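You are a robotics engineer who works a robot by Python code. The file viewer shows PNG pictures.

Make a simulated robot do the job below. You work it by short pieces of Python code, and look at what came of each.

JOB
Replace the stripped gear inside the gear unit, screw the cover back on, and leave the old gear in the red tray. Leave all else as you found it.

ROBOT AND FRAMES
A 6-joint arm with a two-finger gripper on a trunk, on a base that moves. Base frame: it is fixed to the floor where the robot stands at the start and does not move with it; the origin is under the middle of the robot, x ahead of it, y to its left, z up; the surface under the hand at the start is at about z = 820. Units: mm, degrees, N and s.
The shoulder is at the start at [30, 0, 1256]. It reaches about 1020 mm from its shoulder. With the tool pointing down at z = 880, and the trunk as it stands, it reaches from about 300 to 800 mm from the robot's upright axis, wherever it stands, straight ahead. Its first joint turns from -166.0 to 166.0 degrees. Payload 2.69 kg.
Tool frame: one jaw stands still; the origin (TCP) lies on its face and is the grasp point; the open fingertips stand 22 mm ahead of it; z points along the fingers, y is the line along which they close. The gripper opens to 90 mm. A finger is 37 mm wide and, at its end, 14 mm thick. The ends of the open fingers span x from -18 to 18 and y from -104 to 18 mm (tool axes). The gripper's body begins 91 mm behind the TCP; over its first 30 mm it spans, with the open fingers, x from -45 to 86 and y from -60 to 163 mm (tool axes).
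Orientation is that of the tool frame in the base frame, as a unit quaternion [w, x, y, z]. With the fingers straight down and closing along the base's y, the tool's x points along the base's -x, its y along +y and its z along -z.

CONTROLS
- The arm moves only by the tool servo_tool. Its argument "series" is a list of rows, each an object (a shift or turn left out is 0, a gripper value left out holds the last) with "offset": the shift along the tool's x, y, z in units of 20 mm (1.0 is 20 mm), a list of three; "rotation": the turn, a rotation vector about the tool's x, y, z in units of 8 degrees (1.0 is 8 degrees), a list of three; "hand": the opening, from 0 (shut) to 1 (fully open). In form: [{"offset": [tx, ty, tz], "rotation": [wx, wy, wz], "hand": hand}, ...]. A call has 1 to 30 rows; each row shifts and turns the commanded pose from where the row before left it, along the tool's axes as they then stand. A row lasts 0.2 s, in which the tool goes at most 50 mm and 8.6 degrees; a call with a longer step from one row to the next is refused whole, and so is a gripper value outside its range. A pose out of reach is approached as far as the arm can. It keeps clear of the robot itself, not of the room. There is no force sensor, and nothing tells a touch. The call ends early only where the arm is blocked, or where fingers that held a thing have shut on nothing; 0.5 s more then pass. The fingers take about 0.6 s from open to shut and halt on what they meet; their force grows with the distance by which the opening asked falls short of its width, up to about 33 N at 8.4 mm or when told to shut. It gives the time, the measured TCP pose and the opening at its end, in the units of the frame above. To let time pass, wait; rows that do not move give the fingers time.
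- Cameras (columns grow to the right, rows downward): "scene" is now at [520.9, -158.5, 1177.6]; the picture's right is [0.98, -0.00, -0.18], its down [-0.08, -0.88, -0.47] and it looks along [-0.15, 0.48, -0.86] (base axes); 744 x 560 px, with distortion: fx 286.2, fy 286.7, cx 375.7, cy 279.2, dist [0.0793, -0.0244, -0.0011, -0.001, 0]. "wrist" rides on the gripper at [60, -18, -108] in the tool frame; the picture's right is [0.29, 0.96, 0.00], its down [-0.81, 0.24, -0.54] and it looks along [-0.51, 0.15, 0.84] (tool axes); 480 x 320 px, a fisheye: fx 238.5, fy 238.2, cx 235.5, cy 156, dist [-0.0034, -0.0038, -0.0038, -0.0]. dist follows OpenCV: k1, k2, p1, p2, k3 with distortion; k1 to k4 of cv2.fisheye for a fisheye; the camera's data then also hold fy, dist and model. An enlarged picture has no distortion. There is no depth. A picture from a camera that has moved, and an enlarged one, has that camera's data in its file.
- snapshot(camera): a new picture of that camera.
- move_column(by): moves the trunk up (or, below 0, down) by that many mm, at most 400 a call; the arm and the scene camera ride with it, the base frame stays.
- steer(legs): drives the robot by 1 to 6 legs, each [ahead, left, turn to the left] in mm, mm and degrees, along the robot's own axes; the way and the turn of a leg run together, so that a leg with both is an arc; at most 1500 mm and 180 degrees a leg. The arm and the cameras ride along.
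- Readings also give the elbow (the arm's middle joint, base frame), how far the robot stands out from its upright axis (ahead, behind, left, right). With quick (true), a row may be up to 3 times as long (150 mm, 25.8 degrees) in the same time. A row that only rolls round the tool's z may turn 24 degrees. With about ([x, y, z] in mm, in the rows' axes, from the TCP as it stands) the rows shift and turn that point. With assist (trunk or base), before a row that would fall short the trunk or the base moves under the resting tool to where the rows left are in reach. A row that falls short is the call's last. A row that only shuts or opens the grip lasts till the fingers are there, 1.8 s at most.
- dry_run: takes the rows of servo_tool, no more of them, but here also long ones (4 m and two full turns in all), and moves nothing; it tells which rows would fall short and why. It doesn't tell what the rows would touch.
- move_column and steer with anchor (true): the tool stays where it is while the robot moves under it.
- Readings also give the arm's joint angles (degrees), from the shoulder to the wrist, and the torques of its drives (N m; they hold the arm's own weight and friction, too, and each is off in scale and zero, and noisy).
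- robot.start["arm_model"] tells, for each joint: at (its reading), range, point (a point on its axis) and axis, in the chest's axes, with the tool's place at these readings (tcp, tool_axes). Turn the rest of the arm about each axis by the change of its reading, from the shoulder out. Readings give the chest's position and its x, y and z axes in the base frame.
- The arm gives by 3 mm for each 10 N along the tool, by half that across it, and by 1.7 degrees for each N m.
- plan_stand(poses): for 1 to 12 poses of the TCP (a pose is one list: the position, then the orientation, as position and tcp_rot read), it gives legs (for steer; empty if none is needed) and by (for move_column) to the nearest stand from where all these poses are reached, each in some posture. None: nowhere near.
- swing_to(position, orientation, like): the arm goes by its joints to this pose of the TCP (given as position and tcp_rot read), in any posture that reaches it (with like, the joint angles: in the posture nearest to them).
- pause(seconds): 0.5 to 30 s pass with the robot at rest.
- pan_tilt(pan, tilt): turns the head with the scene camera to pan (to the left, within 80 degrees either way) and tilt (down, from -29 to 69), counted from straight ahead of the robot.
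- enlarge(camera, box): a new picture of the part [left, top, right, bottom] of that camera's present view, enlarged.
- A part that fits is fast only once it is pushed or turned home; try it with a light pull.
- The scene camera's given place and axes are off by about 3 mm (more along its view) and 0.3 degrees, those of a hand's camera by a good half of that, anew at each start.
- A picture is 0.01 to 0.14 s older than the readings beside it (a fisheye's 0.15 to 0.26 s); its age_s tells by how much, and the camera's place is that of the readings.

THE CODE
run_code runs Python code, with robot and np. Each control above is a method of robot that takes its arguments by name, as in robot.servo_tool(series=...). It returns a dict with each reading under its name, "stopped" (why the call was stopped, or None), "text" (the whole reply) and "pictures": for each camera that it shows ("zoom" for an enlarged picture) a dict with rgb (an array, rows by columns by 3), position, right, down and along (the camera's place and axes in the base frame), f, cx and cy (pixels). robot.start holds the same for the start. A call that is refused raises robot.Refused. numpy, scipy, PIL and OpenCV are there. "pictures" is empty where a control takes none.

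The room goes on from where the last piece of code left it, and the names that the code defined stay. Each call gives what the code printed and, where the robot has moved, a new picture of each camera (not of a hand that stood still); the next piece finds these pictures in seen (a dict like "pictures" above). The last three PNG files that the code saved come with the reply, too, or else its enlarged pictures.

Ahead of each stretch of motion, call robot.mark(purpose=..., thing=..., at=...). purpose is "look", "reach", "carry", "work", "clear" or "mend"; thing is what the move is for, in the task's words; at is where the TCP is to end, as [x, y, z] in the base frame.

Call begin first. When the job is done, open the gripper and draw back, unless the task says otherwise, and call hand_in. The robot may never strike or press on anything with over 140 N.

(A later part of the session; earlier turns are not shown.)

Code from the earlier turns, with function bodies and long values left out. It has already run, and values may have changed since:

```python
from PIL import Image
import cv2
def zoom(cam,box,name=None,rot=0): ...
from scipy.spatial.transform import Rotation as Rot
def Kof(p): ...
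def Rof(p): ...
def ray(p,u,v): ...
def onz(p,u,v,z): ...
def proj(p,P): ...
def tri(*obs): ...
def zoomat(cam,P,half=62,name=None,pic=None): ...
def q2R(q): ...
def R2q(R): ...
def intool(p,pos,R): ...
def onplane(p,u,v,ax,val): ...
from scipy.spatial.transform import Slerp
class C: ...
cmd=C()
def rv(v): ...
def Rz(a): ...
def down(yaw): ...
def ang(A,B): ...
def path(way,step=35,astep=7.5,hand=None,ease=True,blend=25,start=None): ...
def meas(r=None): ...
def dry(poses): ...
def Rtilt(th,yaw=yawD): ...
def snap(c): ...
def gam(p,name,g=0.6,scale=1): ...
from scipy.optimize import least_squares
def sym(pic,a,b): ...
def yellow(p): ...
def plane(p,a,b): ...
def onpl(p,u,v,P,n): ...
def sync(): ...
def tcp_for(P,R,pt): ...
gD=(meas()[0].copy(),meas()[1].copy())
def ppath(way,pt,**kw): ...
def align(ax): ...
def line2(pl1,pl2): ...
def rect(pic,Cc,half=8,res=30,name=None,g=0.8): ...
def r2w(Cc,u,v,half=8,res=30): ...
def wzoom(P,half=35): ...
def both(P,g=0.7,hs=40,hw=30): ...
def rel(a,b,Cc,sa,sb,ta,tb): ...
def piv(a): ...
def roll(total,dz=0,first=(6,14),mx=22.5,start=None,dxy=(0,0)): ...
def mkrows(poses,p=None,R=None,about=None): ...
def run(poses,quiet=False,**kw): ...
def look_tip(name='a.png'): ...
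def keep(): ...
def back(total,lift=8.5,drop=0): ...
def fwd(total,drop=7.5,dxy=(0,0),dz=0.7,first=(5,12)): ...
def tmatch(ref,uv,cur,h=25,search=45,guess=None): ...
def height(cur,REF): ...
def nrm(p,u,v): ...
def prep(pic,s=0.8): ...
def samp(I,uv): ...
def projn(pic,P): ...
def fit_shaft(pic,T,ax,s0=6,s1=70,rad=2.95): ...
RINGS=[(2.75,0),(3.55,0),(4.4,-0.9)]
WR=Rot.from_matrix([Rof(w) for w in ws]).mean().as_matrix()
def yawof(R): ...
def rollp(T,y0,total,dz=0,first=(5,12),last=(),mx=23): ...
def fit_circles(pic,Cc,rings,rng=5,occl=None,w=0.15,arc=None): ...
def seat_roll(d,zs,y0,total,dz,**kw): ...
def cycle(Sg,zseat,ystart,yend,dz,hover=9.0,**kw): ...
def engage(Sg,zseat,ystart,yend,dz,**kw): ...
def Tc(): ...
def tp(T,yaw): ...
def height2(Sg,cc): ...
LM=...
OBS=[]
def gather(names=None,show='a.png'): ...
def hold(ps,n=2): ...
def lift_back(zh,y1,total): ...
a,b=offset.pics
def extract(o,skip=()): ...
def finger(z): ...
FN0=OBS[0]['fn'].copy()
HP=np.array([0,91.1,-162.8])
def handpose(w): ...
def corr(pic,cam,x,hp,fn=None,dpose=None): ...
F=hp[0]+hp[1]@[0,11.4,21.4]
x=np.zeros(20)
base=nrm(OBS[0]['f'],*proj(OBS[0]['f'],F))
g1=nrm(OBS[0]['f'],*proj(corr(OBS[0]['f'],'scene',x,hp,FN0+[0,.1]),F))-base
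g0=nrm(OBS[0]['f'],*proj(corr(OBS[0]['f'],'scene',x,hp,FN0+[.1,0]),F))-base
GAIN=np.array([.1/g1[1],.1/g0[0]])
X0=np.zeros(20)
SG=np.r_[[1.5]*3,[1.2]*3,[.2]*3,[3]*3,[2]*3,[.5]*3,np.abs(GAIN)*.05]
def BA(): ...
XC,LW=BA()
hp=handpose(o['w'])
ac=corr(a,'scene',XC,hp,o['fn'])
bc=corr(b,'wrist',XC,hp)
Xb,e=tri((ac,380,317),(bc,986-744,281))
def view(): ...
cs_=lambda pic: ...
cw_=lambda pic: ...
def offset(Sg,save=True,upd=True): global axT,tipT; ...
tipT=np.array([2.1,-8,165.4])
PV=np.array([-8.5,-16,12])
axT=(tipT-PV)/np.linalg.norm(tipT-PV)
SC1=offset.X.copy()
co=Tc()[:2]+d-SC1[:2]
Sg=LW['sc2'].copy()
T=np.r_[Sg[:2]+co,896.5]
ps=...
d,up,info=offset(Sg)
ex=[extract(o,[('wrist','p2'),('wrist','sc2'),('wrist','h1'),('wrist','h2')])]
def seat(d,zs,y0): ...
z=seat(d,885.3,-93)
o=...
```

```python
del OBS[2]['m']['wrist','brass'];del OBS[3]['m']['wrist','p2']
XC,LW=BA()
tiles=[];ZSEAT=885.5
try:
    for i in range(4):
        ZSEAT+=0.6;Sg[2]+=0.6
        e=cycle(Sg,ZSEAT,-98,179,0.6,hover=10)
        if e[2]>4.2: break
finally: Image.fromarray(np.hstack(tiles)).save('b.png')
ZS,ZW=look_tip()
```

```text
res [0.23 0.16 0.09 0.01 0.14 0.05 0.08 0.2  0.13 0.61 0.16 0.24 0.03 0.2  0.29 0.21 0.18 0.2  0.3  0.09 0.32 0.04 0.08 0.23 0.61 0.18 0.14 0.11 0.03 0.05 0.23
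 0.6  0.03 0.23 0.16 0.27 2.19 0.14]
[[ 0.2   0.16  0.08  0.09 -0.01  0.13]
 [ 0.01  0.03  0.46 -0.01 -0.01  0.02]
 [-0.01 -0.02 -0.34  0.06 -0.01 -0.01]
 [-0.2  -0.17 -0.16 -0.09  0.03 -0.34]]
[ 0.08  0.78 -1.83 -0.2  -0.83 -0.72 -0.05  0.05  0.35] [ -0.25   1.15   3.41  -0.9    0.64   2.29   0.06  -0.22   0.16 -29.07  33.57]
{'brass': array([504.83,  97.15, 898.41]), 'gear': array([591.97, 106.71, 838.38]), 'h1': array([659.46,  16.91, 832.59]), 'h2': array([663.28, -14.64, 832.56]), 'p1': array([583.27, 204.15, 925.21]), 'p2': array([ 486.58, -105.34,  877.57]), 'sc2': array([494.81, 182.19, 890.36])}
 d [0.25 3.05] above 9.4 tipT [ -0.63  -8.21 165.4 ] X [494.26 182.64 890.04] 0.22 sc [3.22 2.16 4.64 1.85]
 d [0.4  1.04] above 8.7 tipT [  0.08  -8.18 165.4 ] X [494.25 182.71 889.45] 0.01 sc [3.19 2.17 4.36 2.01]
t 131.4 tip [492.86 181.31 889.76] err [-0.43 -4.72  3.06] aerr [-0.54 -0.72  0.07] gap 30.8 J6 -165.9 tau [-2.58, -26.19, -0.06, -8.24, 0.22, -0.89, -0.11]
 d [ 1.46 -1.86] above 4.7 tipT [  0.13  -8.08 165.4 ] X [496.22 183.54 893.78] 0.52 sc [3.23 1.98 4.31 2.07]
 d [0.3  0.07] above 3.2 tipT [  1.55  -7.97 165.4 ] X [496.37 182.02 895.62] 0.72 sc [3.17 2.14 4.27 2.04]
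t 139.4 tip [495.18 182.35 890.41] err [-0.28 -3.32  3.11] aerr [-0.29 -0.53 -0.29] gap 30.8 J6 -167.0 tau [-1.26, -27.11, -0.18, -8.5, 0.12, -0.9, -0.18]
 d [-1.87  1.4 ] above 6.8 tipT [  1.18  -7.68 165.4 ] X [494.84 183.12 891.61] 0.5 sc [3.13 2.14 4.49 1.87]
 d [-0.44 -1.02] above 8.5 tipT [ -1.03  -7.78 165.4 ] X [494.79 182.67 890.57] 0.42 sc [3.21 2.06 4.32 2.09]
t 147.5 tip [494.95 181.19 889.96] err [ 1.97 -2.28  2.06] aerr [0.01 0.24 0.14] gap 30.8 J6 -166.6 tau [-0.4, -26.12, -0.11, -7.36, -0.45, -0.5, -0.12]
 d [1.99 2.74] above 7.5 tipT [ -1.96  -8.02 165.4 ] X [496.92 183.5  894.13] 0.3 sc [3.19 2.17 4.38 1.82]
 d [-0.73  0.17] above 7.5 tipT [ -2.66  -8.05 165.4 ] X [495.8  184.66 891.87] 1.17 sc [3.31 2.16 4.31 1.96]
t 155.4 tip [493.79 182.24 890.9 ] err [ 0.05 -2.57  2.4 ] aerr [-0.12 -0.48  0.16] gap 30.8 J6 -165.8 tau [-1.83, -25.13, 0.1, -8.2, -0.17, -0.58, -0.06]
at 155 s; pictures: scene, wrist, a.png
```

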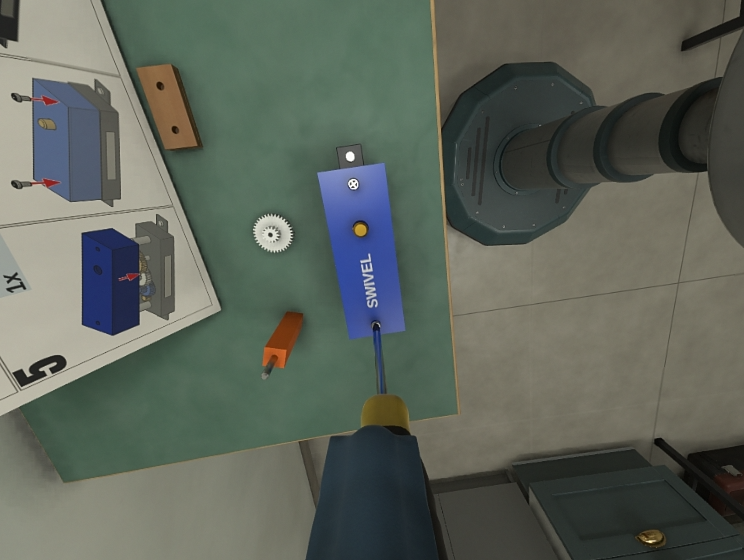

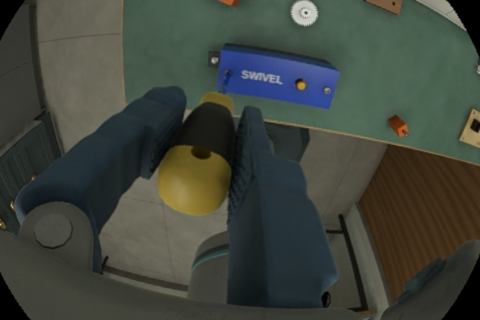

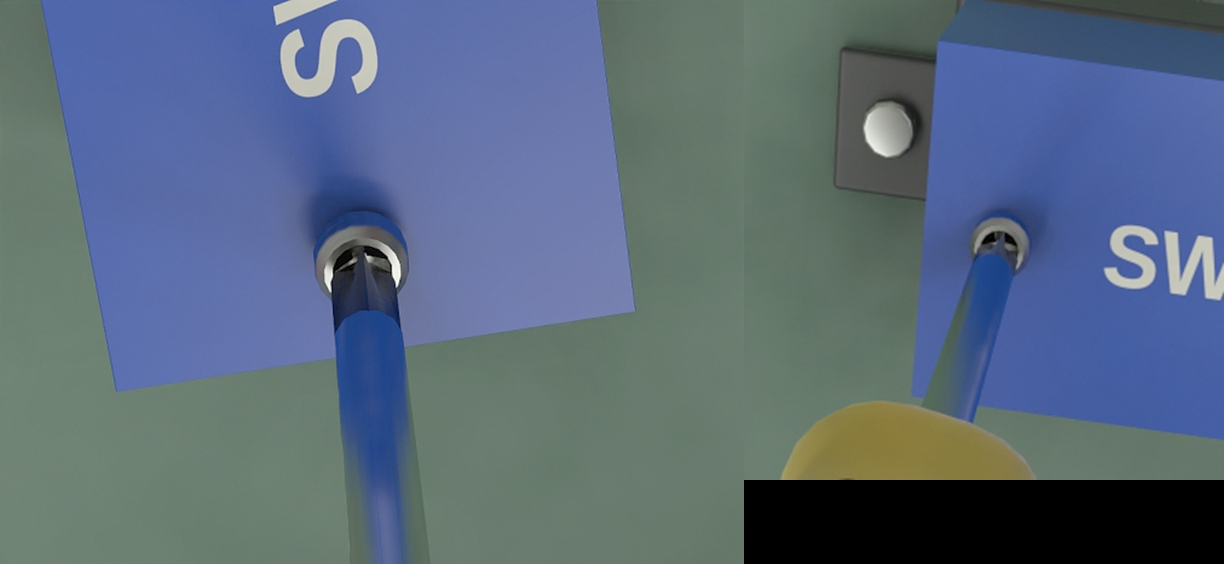

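```python
UA=np.radians(96.8);U=np.array([np.cos(UA),np.sin(UA),0]);V=np.array([U[1],-U[0],0]);ZC=886.0
def outline(Cc,L,W,u=U,n=60):
    v=np.array([u[1],-u[0],0]);P=[];N=[]
    for s in(-1,1):
        for t in np.arange(-L/2+1,L/2,1.5): P.append(Cc+u*t+v*s*W/2);N.append(v)
        for t in np.arange(-W/2+1,W/2,1.0): P.append(Cc+v*t+u*s*L/2);N.append(u)
    return np.array(P),np.array(N)
def fit_poly(pic,P,N,rng=3,w=0.15):
    I=prep(pic);uv=proj(pic,P);h,wd=pic['rgb'].shape[:2];k=(uv[:,0]>10)&(uv[:,0]<wd-10)&(uv[:,1]>10)&(uv[:,1]<h-10);P,N=P[k],N[k];c=np.zeros(3)
    for R_,st_ in ((rng,0.15),(0.2,0.025)):
        g=np.arange(-R_,R_+1e-6,st_);D=np.stack(np.meshgrid(g,g),-1).reshape(-1,2);D=np.c_[D,np.zeros(len(D))]+c;Q=D[:,None]+P
        sc=np.sqrt(np.linalg.norm(samp(I,projn(pic,Q+N*w))-samp(I,projn(pic,Q-N*w)),axis=-1)).mean(1);c=D[sc.argmax()]
    return c,sc.max()
CC=np.array([501.4,123.0,ZC])
def relh():
    P,N=outline(CC,143,51.4);ob=[];S_=[]
    near=CC+U*np.sign((offset.X-CC)@U)*59.7
    for pic in offset.pics:
        c,sc=fit_poly(pic,P,N);ob.append((pic,*proj(pic,near+c)));S_.append(sc)
    X,e=tri(*ob);print('   screw-cover',offset.X-X,np.array(S_),'cover',X);return (offset.X-X)[2]
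def settle(t=0.5): cmd.last=robot.pause(seconds=t)
def lift_back(zh,y1,total):
    T=Tc();T1=np.array([T[0],T[1],zh])
    r=run([tp((T+T1)/2,y1),tp(T1,y1)]+rollp(T1,y1,total,0,first=(10,),last=(14,6),mx=25),quick=True,quiet=True);settle();return r
def engage(Sg,zseat,ystart,yend,dz,**kw):
    cycle.y=ystart
    for k in range(3):
        d,up,info=offset(Sg,save=False);tiles.append(offset.tile);engage.h=relh()
        if info[:,1].min()<1.45 or info[:,0].min()<2.4: raise RuntimeError('fit doubtful')
        if np.linalg.norm(d)<2.3: break
        run([tp(Tc()+[d[0],d[1],0],ystart)],quiet=True);settle()
    else: raise RuntimeError('not centred')
    e=seat_roll(d,zseat,ystart,yend-ystart,dz,**kw);cycle.y=yend;return e
OBS_all=list(OBS);OBS[:]=OBS[:2];XC,LW=BA()
tiles=[]
try:
    for i in range(2):
        ZSEAT+=0.6;Sg[2]+=0.5
        e=cycle(Sg,ZSEAT,-98,179,0.6,hover=9.5)
        if e[2]>4.2: break
    lift_back(900,179,-277);cycle.y=-98;offset(Sg,save=False);tiles.append(offset.tile);relh()
finally: Image.fromarray(np.hstack(tiles)).save('b.png')
```

```text
res [0.02 0.04 0.01 0.03 0.02 0.03 0.06 0.   0.07 0.02 0.06 0.01 0.04 0.03 0.05 0.05 0.03 0.   0.06 0.   0.07]
[[ 0.03  0.03 -0.04 -0.    0.01  0.04]
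 [-0.03 -0.03  0.04  0.   -0.01 -0.04]]
[ 0.14  0.66 -1.23  0.06 -0.95  0.18 -0.1   0.07  0.07] [ -0.57   1.36   0.91  -0.68  -0.04  -0.34   0.15  -0.09   0.1  -29.02  33.61]
{'brass': array([504.31,  97.24, 897.89]), 'gear': array([591.22, 106.63, 838.24]), 'h1': array([658.97,  17.08, 831.65]), 'h2': array([662.75, -14.52, 831.69]), 'p1': array([582.69, 203.3 , 926.02]), 'p2': array([ 486.03, -105.63,  876.72]), 'sc2': array([494.19, 182.22, 889.91])}
 d [-0.36 -0.25] above 4.5 tipT [ -2.43  -8.34 165.4 ] X [495.63 183.12 895.5 ] 0.47 sc [3.34 2.17 4.06 1.9 ]
   screw-cover [-0.15 -0.25  5.4 ] [1.62 1.57] cover [495.78 183.37 890.11]
t 163.2 tip [492.52 181.04 892.4 ] err [-0.6  -3.77  3.3 ] aerr [ 0.21 -0.52 -0.19] gap 30.8 J6 -166.9 tau [-0.93, -24.92, 0.74, -7.81, -0.27, -0.4, -0.11]
 d [-0.28  0.02] above 2.8 tipT [ -1.23  -8.4  165.4 ] X [495.61 182.7  896.19] 0.05 sc [3.38 2.11 4.09 1.91]
   screw-cover [-0.06 -0.17  6.09] [1.62 1.74] cover [495.66 182.87 890.1 ]
t 171.1 tip [494.78 183.36 891.71] err [ 1.82 -2.67  2.01] aerr [-0.23 -0.07 -0.3 ] gap 30.8 J6 -165.9 tau [-2.08, -24.83, 0.03, -7.08, -0.03, -0.21, -0.14]
 d [ 0.22 -0.42] above 7.0 tipT [ -1.41  -8.15 165.4 ] X [494.97 182.75 894.38] 0.01 sc [3.35 2.12 4.16 2.02]
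   screw-cover [ 0.27 -0.41  6.16] [1.59 1.69] cover [494.7  183.16 888.22]
at 175 s; pictures: scene, wrist, a.png, b.png
```

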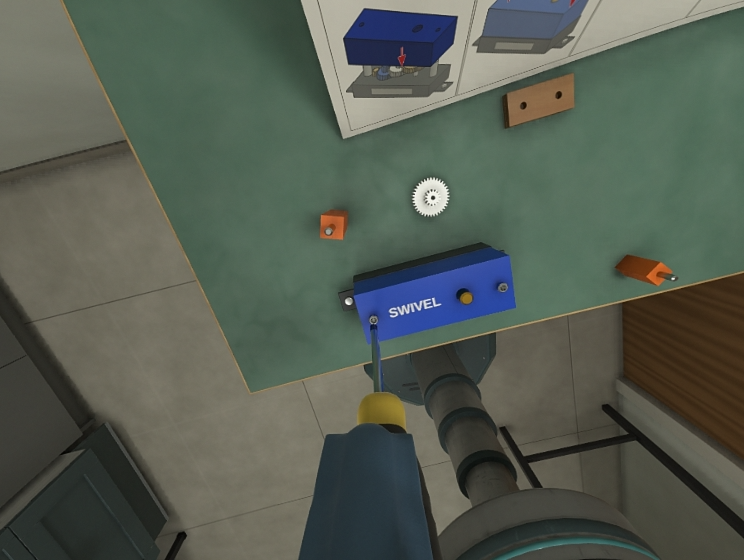

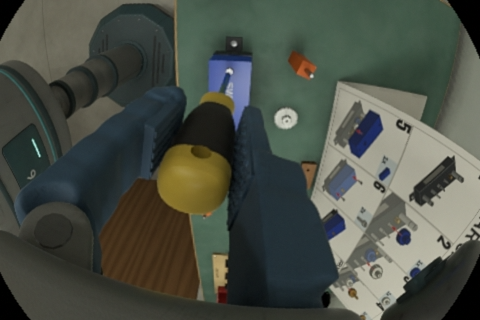

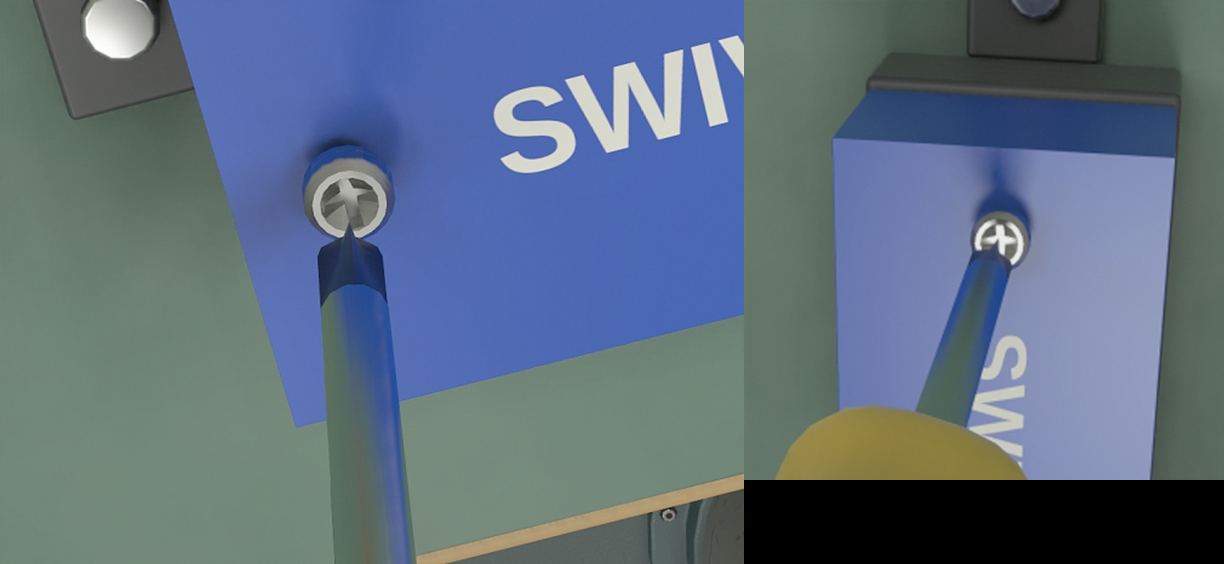

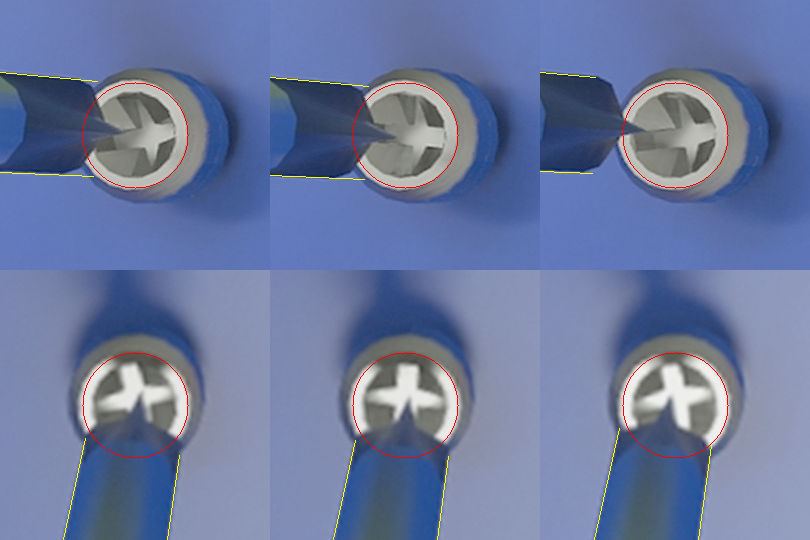

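```python
ts=[intool(o['s'],*handpose(o['w'])) for o in OBS_all]
SP=np.mean([t['position'] for t in ts],0);SR=Rot.from_matrix([Rof(t) for t in ts]).mean().as_matrix()
print([t['position'] for t in ts],[ang(SR,Rof(t)) for t in ts])
def corr(pic,cam,x,hp,fn=None,dpose=None):
    p,R=hp
    if dpose is not None: p=p+dpose[:3];R=rv(dpose[3:])@R
    if cam=='wrist': pos=np.array([60,-18.4,-108])+x[3:6];Rc=WR@rv(x[6:9])
    else:
        dn=fn-FN0;H=rv([dn[1]*x[18],dn[0]*x[19],0]);pos=HP+H@(SP+x[12:15]-HP);Rc=H@SR@rv(x[15:18])
    q=dict(pic);q['position']=p+R@pos;q['right'],q['down'],q['along']=(R@Rc).T;return q
X0[:3]=0;SG[12:15]=3
OBS[:]=OBS_all[:3];XC,LW=BA()
a,b=cs_(offset.pics[0]),cw_(offset.pics[1])
print('screw2',tri((a,*offset.obs[0][1:]),(b,*offset.obs[1][1:])),'corner',tri((a,296.5,427),(b,833-744,139.5)))
o=OBS[1];hp=handpose(o['w']);a1=corr(ac,'scene',XC,hp,o['fn']);b1=corr(bc,'wrist',XC,hp)
ob=[(q,*proj(q,fit_circles(q,[508.3,63.7,893.6],RINGS,3,arc=115)[0])) for q in (a1,b1)]
print('screw1',tri(*ob),'corner',tri((a1,573.5,351.5),(b1,842-744,325)))
z1=cs_(zoomat('scene',[508.3,63.7,890],30));gam(z1,'a.png',0.7)
```

```text
[array([  1.05,  93.85, -70.56]), array([ -1.19,  92.49, -70.78]), array([ -1.46,  92.6 , -70.68]), array([  0.6 ,  93.49, -70.16])] [array([-0.  ,  0.03,  0.06]), array([-0.02, -0.04, -0.05]), array([ 0.05,  0.06, -0.01]), array([-0.03, -0.05,  0.  ])]
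res [0.11 0.09 0.08 0.05 0.03 0.02 0.04 0.06 0.06 0.14 0.13 0.27 0.08 0.13 0.1  0.04 0.05 0.09 0.1  0.02 0.17 0.1  0.08 0.19 0.32 0.05 0.02 0.09 0.1  0.05]
[[ 0.03 -0.02 -0.06  0.01  0.03  0.02]
 [-0.1   0.06  0.96  0.06 -0.   -0.02]
 [ 0.07 -0.04 -0.66 -0.03 -0.02  0.01]]
[ 0.    0.    0.    0.2  -0.24 -0.18 -0.02 -0.01 -0.08] [ -0.     0.     0.     0.19  -0.64   0.25  -0.05   0.05  -0.   -28.67  20.64]
{'brass': array([504.12,  98.64, 896.4 ]), 'gear': array([591.28, 108.49, 836.57]), 'h1': array([659.27,  18.77, 829.96]), 'h2': array([663.05, -12.88, 830.09]), 'p1': array([582.68, 205.82, 923.98]), 'p2': array([ 486.36, -104.56,  875.28]), 'sc2': array([493.93, 183.79, 888.87])}
screw2 (array([494.73, 183.94, 893.03]), array([0.17, 0.17])) corner (array([467.53, 192.76, 886.47]), array([0.19, 0.19]))
screw1 (array([508.04,  64.72, 890.77]), array([0.08, 0.08])) corner (array([483.81,  49.68, 883.88]), array([0.04, 0.04]))
at 175 s; pictures: a.png
```

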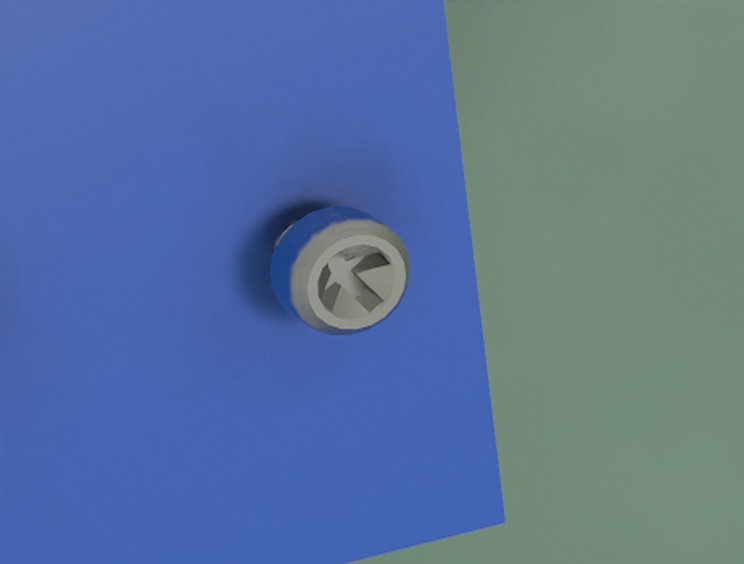

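```python
tiles=[];Sg=np.array([494.7,183.9,892.6])
e=engage(Sg,889.3,-98,179,0.3)
ZS,ZW=look_tip('a.png')
lift_back(904,179,-272);cycle.y=-93;offset(Sg,save=False);tiles.append(offset.tile);relh()
Image.fromarray(np.hstack(tiles+[ZS['rgb'][:540,150:550]])).save('b.png')
```

```text
d [ 0.22 -0.42] above 8.4 tipT [ -0.34  -8.51 165.4 ] X [494.74 183.97 893.07] 0.15 sc [3.3  2.17 3.83 2.04]
   screw-cover [ 0.29 -0.37  6.36] [1.61 1.79] cover [494.45 184.33 886.71]
t 178.9 tip [493.94 182.61 891.51] err [ 0.75 -3.89  1.91] aerr [ 0.03 -0.2  -0.42] gap 30.8 J6 -166.5 tau [-1.93, -25.02, -0.03, -8.58, 0.01, -0.53, -0.19]
 d [-0.4  -0.95] above 12.4 tipT [  0.97  -8.4  165.4 ] X [494.3  184.02 892.79] 0.33 sc [3.06 2.   4.02 2.12]
   screw-cover [-0.17 -0.43  6.39] [1.6  1.74] cover [494.47 184.45 886.4 ]
at 183 s; pictures: scene, wrist, a.png, b.png
```

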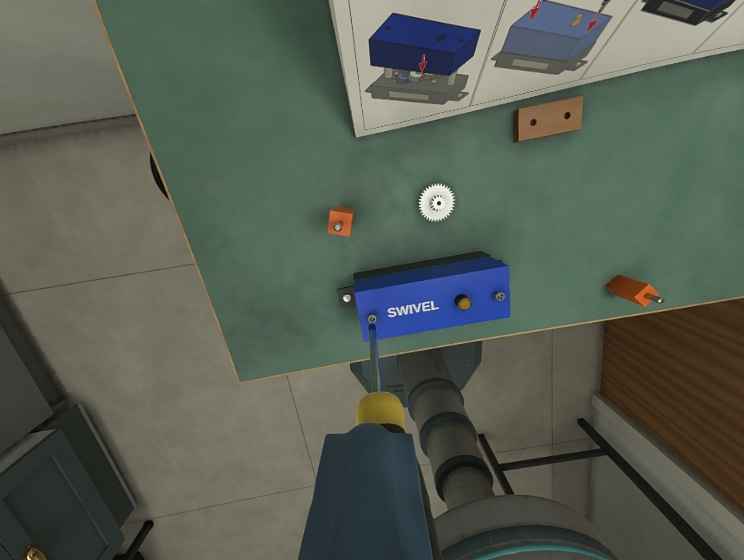

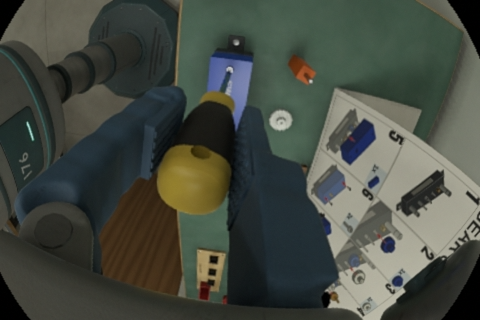

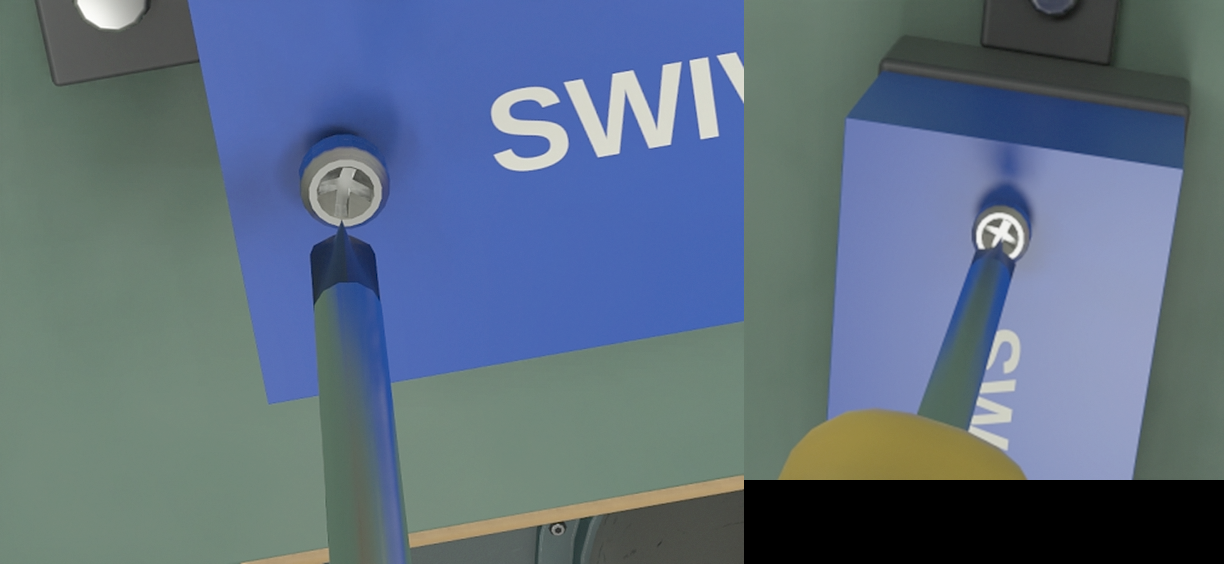

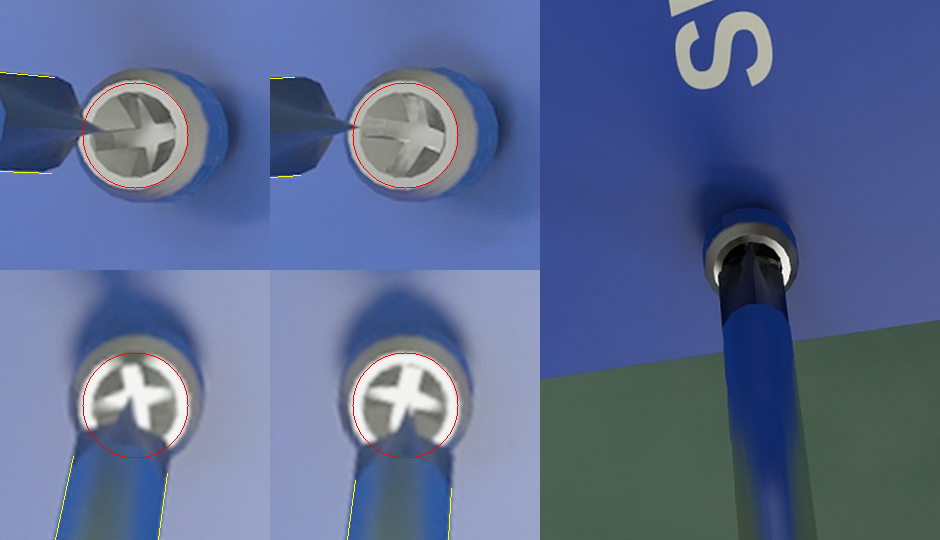

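```python
Rg=Rtilt(40);gcmd=gD[0]-np.array([2.4,-1.6,2.3]);Pg=gcmd+Rg@PV;Ld=np.linalg.norm(tipT-PV)
a0=Rg@axT;el0=np.degrees(np.arcsin(-a0[2]));hd=a0*[1,1,0];hd/=np.linalg.norm(hd)
elf=np.degrees(np.arcsin((Pg[2]-819.5)/Ld));Tt=Pg+hd*Ld*np.cos(np.radians(elf));Tt[2]=819.5;print(el0,elf,Tt,Pg)
def layp(el): 
    P=Tt-hd*Ld*np.cos(np.radians(el))+[0,0,Ld*np.sin(np.radians(el))];return [P-Rg@PV,Rg,None]
sl=Slerp([0,1],Rot.from_matrix([cmd.R,Rg]))
ps=ppath([([500,172,920],sl(0.03).as_matrix()),([542,35,917],sl(0.7).as_matrix()),(Tt+[0,0,35],Rg),(Tt+[0,0,1],Rg)],tipT,step=26,blend=15)
print(max(np.linalg.norm(r_['offset'])*20 for r_ in mkrows(ps)))
ps+= [layp(e_) for e_ in np.linspace(el0-2,elf+3,7)]
dry(ps)
robot.mark(purpose='carry',thing='screwdriver',at=gD[0].tolist())
r=run(ps);p,Rm=meas()
ZW=zoom('wrist',[100,20,300,220]); gam(ZW,'a.png',0.7,2)
```

```text
36.414462479018624 4.762199317977305 [566.28 -35.18 819.5 ] [ 574.38 -188.32  832.28]
41.75315401616788
every row is in reach
t 187.3 pos [ 593.7 -194.7  856.9] err [ 3.05 -5.38  2.39] aerr [-0.2   0.37  0.18] gap 31.2 q [32.9, 83.8, 0.0, 53.5, 37.1, 81.8, 32.0] tau [-1.87, -36.35, 0.3, -6.28, -0.06, 0.61, -0.32]
at 187 s; pictures: scene, wrist, a.png
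```

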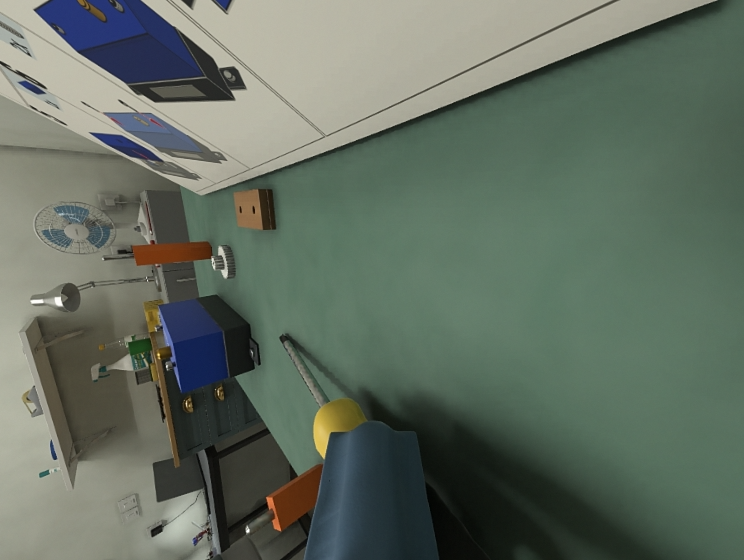

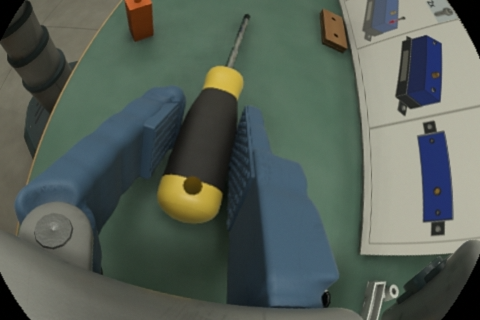

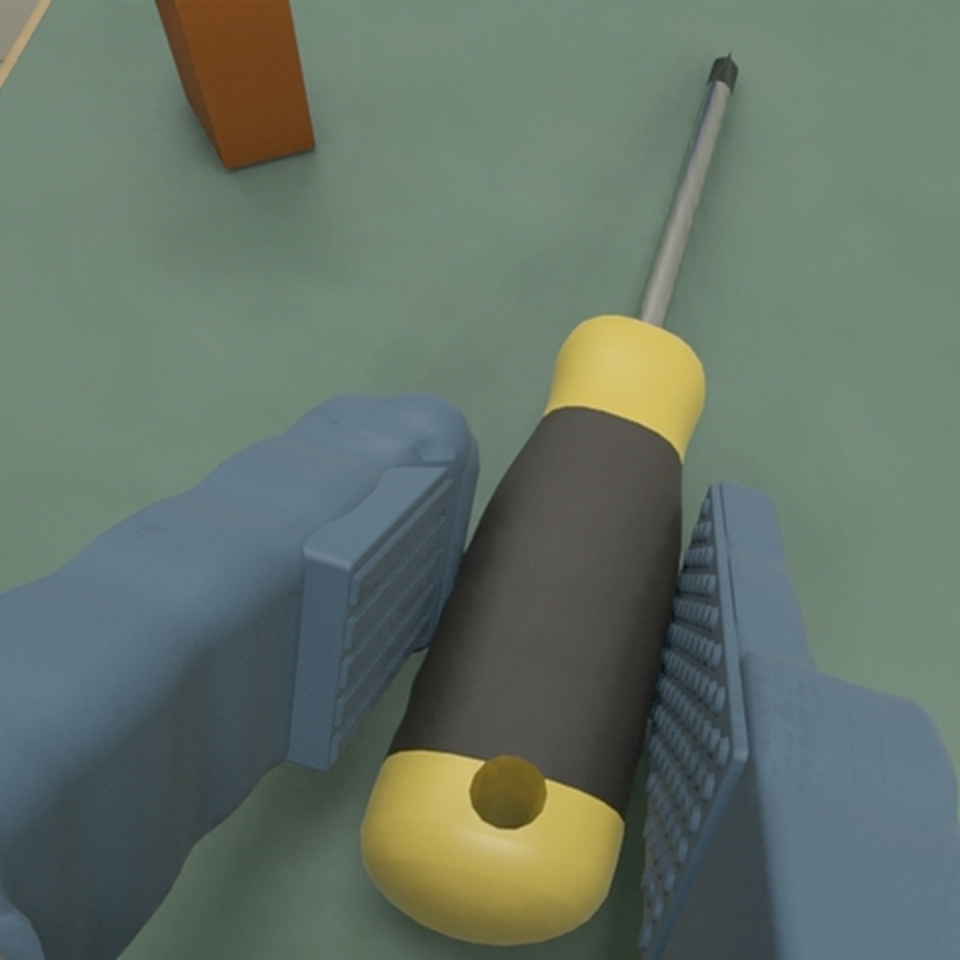

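```python
q1=layp(elf+1.2);q2=layp(elf)
r=run([q1,q2,[q2[0],Rg,0.5]]);gD2=meas()
robot.mark(purpose='clear',thing='screwdriver',at=(q2[0]+[0,0,60]).tolist())
YC=96.8-180;Rc=down(YC);CC=np.array([501.3,124.4,885.5]);EO=np.array([1.5,-3,1.])
gC=tcp_for(CC,Rc,[0,-25.7,-8]);preC=gC+V*5+[0,0,62]-EO
p1=q2[0]+Rg[:,1]*3+[0,0,10]
r=run([[p1,Rg,None]]+path([(p1+[0,0,55],Rg)],start=(p1,Rg),step=30,ease=False),quiet=True)
ZW=zoom('wrist',[130,5,290,165]);gam(ZW,'a.png',0.7,1)
robot.mark(purpose='reach',thing='cover',at=gC.tolist())
sl=Slerp([0,1],Rot.from_matrix([Rg,Rc]))
r=run(path([([565,-70,955],sl(0.45).as_matrix()),(preC,Rc)],hand=0.76,step=38));settle();print(gC)
```

```text
t 188.8 pos [ 594.9 -193.1  848.5] err [ 4.2 -2.9  2. ] aerr [ 0.17 -0.06  0.01] gap 45.2 q [32.6, 84.8, 0.0, 52.4, 36.7, 81.5, 32.0] tau [-1.65, -36.8, -0.04, -7.22, 0.65, 0.89, -0.2]
t 192.7 pos [532.  128.1 940. ] err [ 1.72 -2.94  1.5 ] aerr [ 0.25 -0.07 -0.17] gap 67.8 q [-14.4, 46.8, 0.0, 108.6, -0.1, 24.6, 97.6] tau [-1.48, -28.7, 0.13, -5.17, 0.05, -0.27, -0.19]
[526.82 127.44 877.5 ]
at 193 s; pictures: scene, wrist, a.png
```

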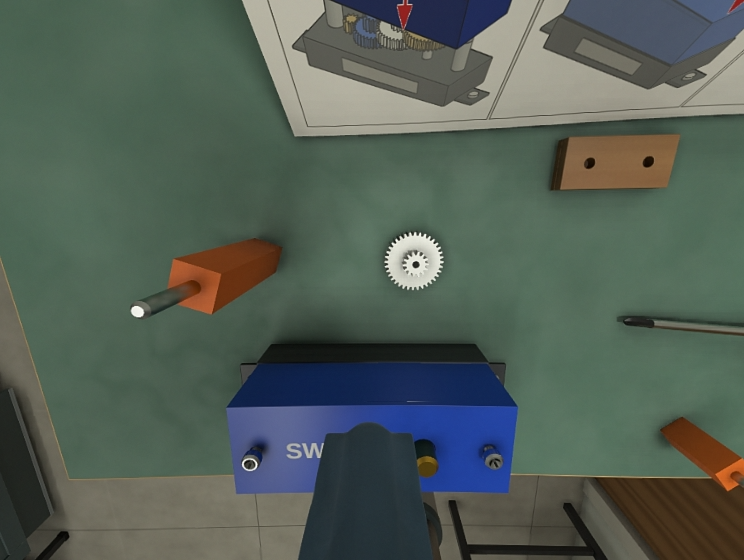

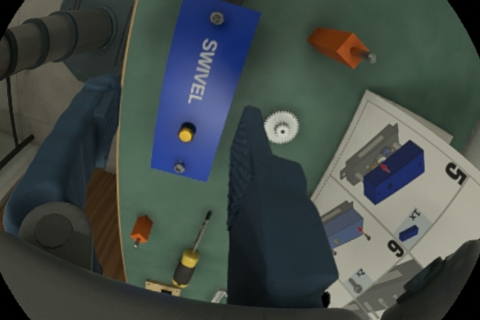

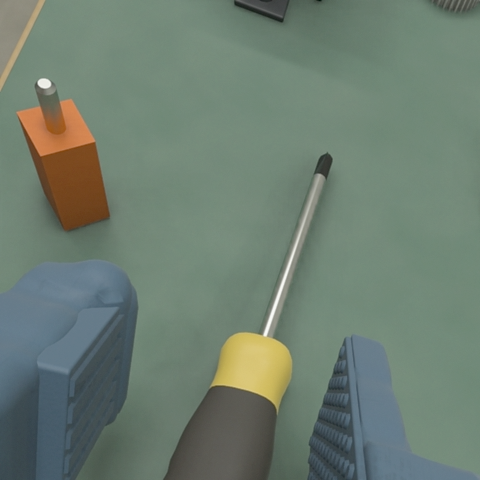

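```python
p,Rm=view();print(p,meas()[0])
zs=[cs_(zoom('scene',b_)) for b_ in ([205,385,325,505],[430,385,550,505])]
zw=[cw_(zoom('wrist',b_)) for b_ in ([140,115,220,195],[170,0,270,50])]
Image.fromarray(((np.hstack([z['rgb'] for z in zs])/255.)**.7*255).astype(np.uint8)).save('a.png')
Image.fromarray(((np.hstack([z['rgb'] for z in zw])/255.)**.7*255).astype(np.uint8)).save('b.png')
zp=cw_(zoom('wrist',[190,90,310,250]));gam(zp,'c.png',0.5,2)
```

```text
[531.88 128.31 940.39] [532.2 127.6 939.8]
at 193 s; pictures: a.png, b.png, c.png
```

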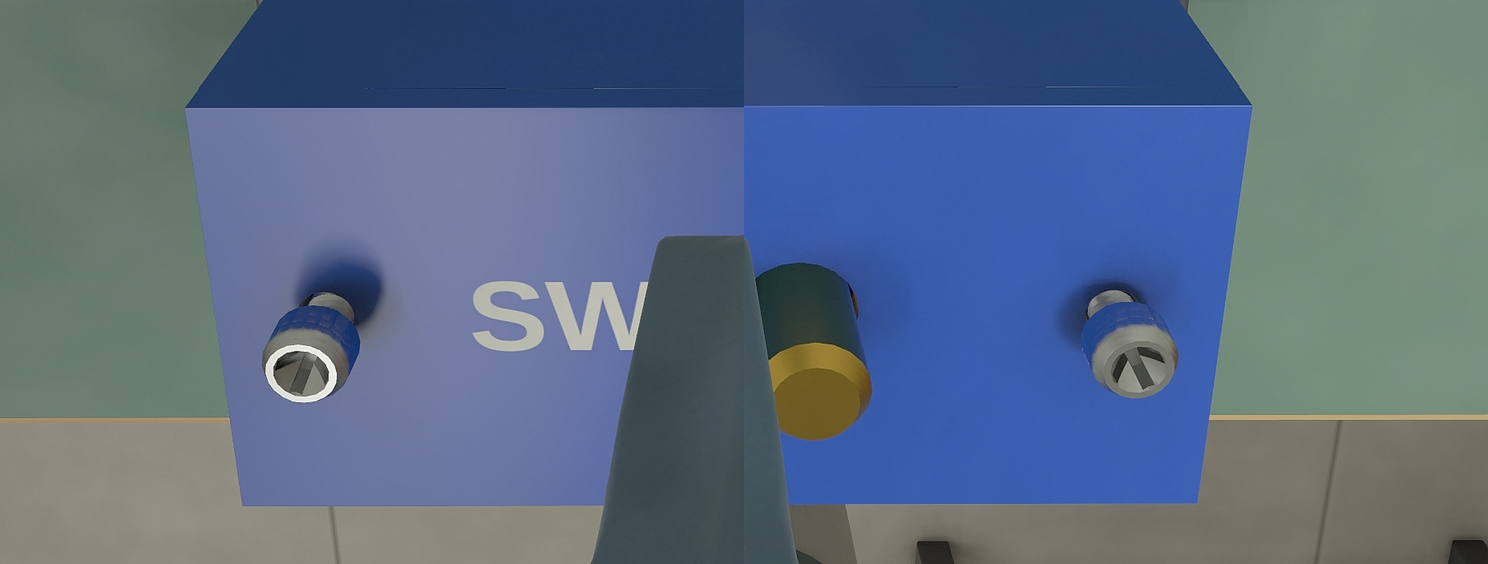

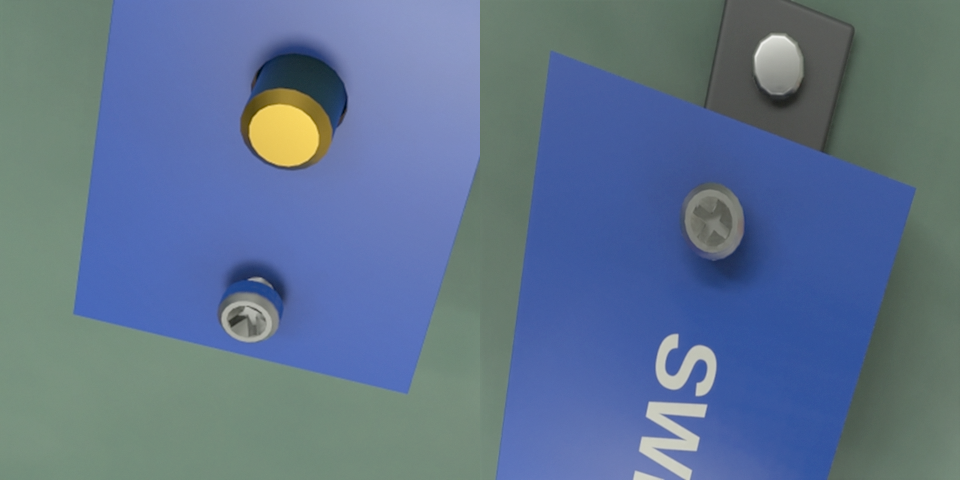

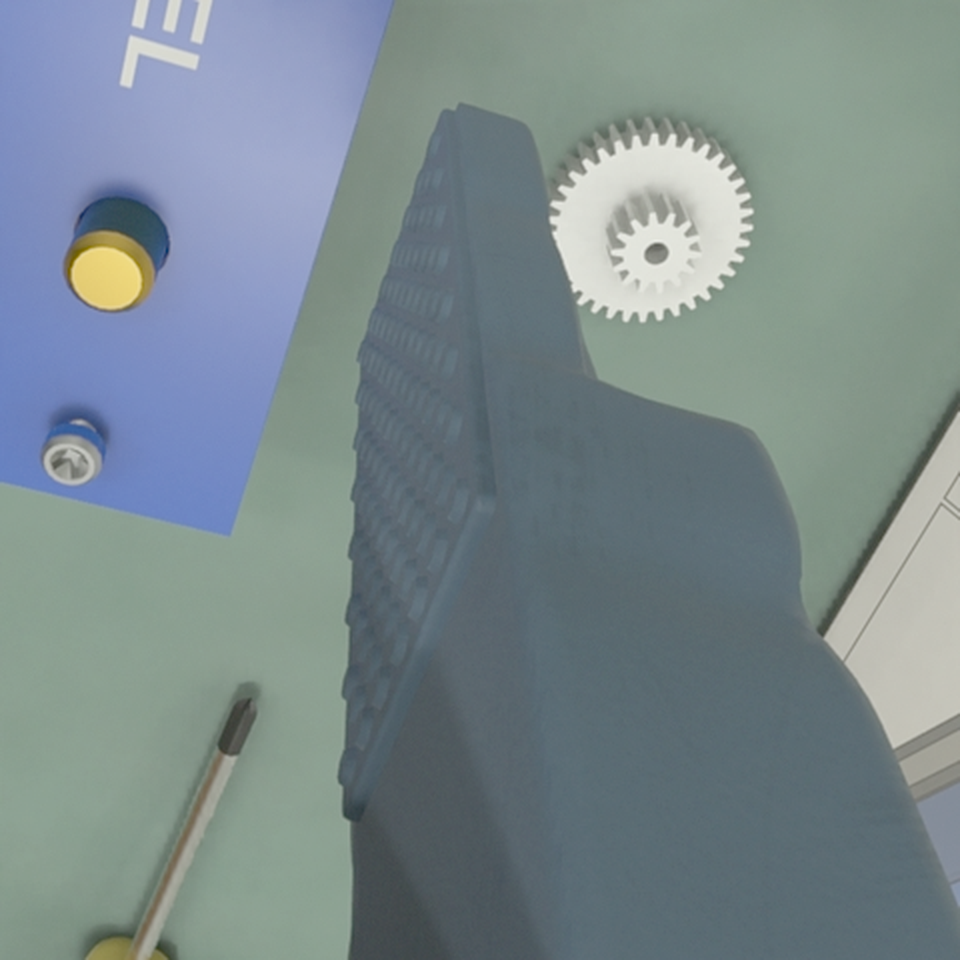

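```python
pairs=[((0,186,107.5),(1,916-480,188)),((0,242.5,506),(1,551-480,51)),((1,1252.5-744,105),(0,408,394)),((1,1197.5-744,503),(0,74,314))]
K=[]
for (i,u,v),(j,a_,b_) in pairs:
    X,e=tri((zs[i],u,v),(zw[j],a_,b_));K.append(X);print(X,e[0].round(2),Rm.T@(X-p))
K=np.array(K);CC=K.mean(0);u=(K[0]+K[1]-K[2]-K[3]);print(CC,np.degrees(np.arctan2(u[1],u[0])),np.linalg.norm(u)/2,np.linalg.norm(K[0]+K[2]-K[1]-K[3])/2)
print('s2',tri((zs[0],300.5,373),(zw[1],712-480,222)),'s1',tri((zs[1],1139-744,370),(zw[0],249,321)),'brass',tri((zs[1],816-744,403),(zw[0],284,135)))
print('pad',sym(intool(zp,p,Rm),np.array([483,497])/2,np.array([346,818])/2))
tgt=CC+V*(25.8+1.2)+[0,0,-8];dlt=tgt-p
r=run(path([(cmd.p+dlt*[.3,1,.5],Rc),(cmd.p+dlt,Rc)],step=22));settle()
p,Rm=view();print(p,tgt)
zc=cw_(zoom('wrist',[90,20,290,220]));gam(zc,'a.png',0.6,2)
```

```text
[518.96 198.5  885.51] 0.16 [71.36 -4.34 54.72]
[467.64 192.42 885.63] 0.22 [ 71.41 -56.02  54.76]
[535.79  56.14 886.16] 0.12 [-71.99  -4.51  54.41]
[484.41  50.1  886.21] 0.05 [-71.9  -56.24  54.53]
[501.7  124.29 885.88] 96.73115111945478 143.3330825472572 51.70775642758006
s2 (array([494.61, 183.45, 892.88]), array([0.29, 0.29])) s1 (array([508.84,  65.24, 893.51]), array([0.02, 0.02])) brass (array([504.6 ,  98.59, 897.  ]), array([0.15, 0.15]))
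pad (array([ 15.25,   0.96, -43.8 ]), array([-0.03, -0.01,  0.03,  0.01]))
t 194.4 pos [528.  128.3 876.7] err [ 1.09 -1.91  0.71] aerr [ 0.25 -0.07 -0.17] gap 67.8 q [-14.5, 54.4, 0.0, 106.8, -0.2, 18.8, 97.7] tau [-2.23, -30.0, 0.89, -3.64, -0.13, -0.14, -0.13]
[527.07 128.8  877.46] [528.51 127.49 877.88]
at 195 s; pictures: scene, wrist, a.png
```

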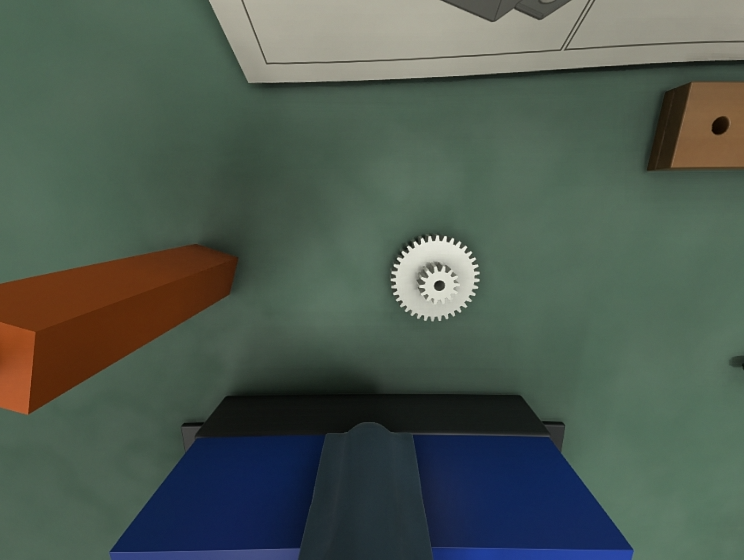

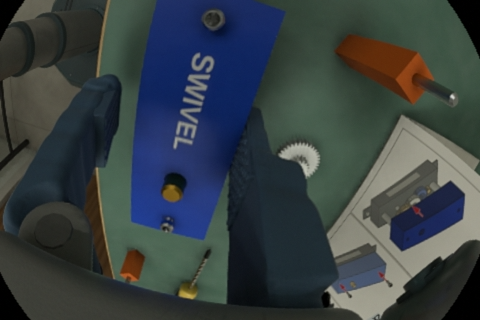

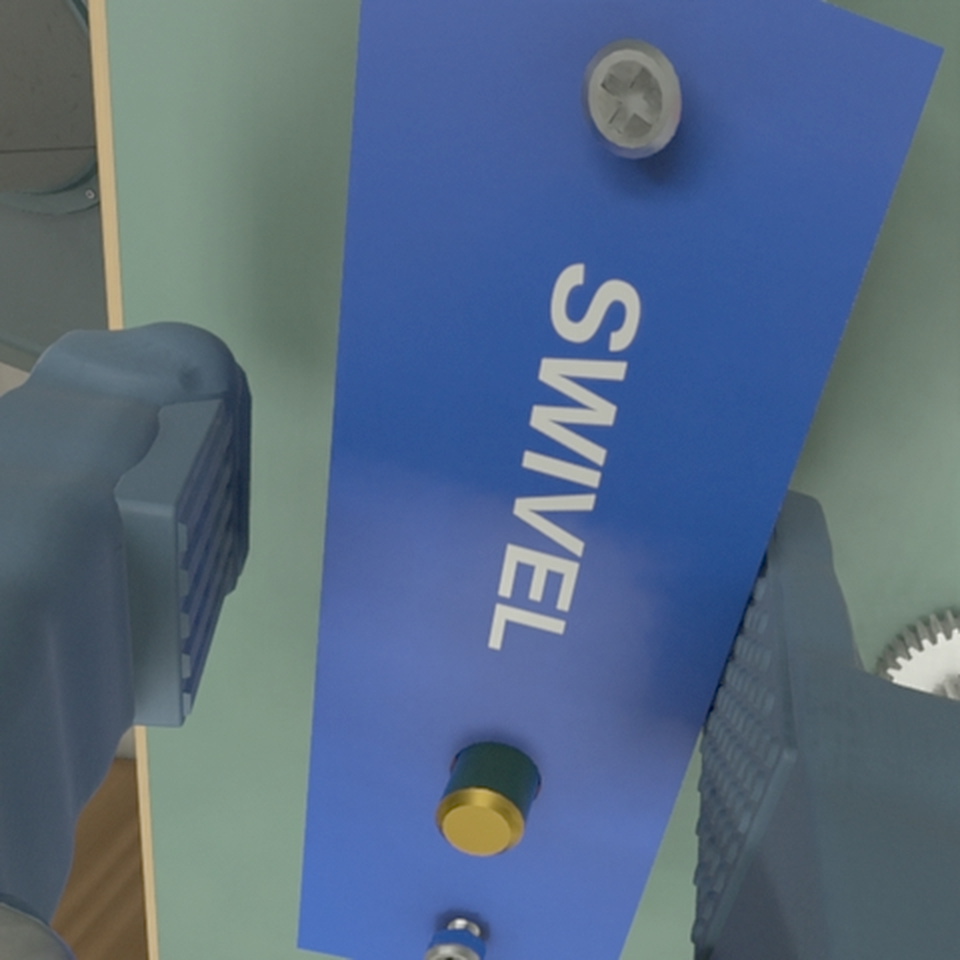

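```python
zt=intool(zc,p,Rm)
for z in(-9,-8): print([onplane(zt,u/2,v/2,2,z)[:2] for u,v in [(943,50),(621,959),(360,0),(298,948)]])
gapf=-np.mean([onplane(zt,u/2,v/2,2,-8.4)[1] for u,v in [(943,50),(621,959)]]);print(gapf)
pc=cmd.p-V*np.clip(gapf,0,1.5)
r=run([[pc,Rc,0.6],[pc,Rc,0.4],[pc,Rc,None]]);settle()
COV=dict(cmd=cmd.p.copy(),hp=view(),w=snap('wrist'),s=snap('scene'),fn=view.fn,read=meas())
COV['zs']=[cs_(zoom('scene',b_)) for b_ in ([165,380,285,470],[465,380,585,470])]
robot.mark(purpose='carry',thing='cover',at=(pc+[0,0,8]).tolist())
r=run([[pc+[0,0,z],Rc,None] for z in(2,4,6,8.5)]);settle()
p,Rm=view();print(p-COV['hp'][0])
zs=[cs_(zoom('scene',b_)) for b_ in ([165,380,285,470],[465,380,585,470])]
Image.fromarray(((np.vstack([np.hstack([z['rgb'] for z in q]) for q in (COV['zs'],zs)])/255.)**.6*255).astype(np.uint8)).save('a.png')
```

```text
[array([70.62, -1.  ]), array([-58.06,  -0.82]), array([ 58.91, -52.26]), array([-70.83, -52.18])]
[array([70.73, -0.82]), array([-59.25,  -0.64]), array([ 58.9, -52.6]), array([-72.15, -52.51])]
0.7999121317954287
t 196.0 pos [525.4 127.3 877.1] err [-0.72 -2.82  1.11] aerr [ 0.17 -0.15 -0.17] gap 51.6 q [-14.5, 54.3, 0.0, 107.1, -0.5, 18.5, 98.0] tau [-1.42, -29.19, 0.34, -4.0, 0.16, -0.27, -0.41]
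t 197.8 pos [526.7 127.3 887.1] err [ 0.58 -2.82  2.61] aerr [ 0.1  -0.24 -0.09] gap 51.6 q [-14.5, 53.1, 0.0, 107.6, -0.6, 19.1, 98.1] tau [-2.07, -29.55, -0.04, -4.2, -0.12, -0.36, -0.09]
[1.22 0.34 9.22]
at 198 s; pictures: scene, wrist, a.png
```

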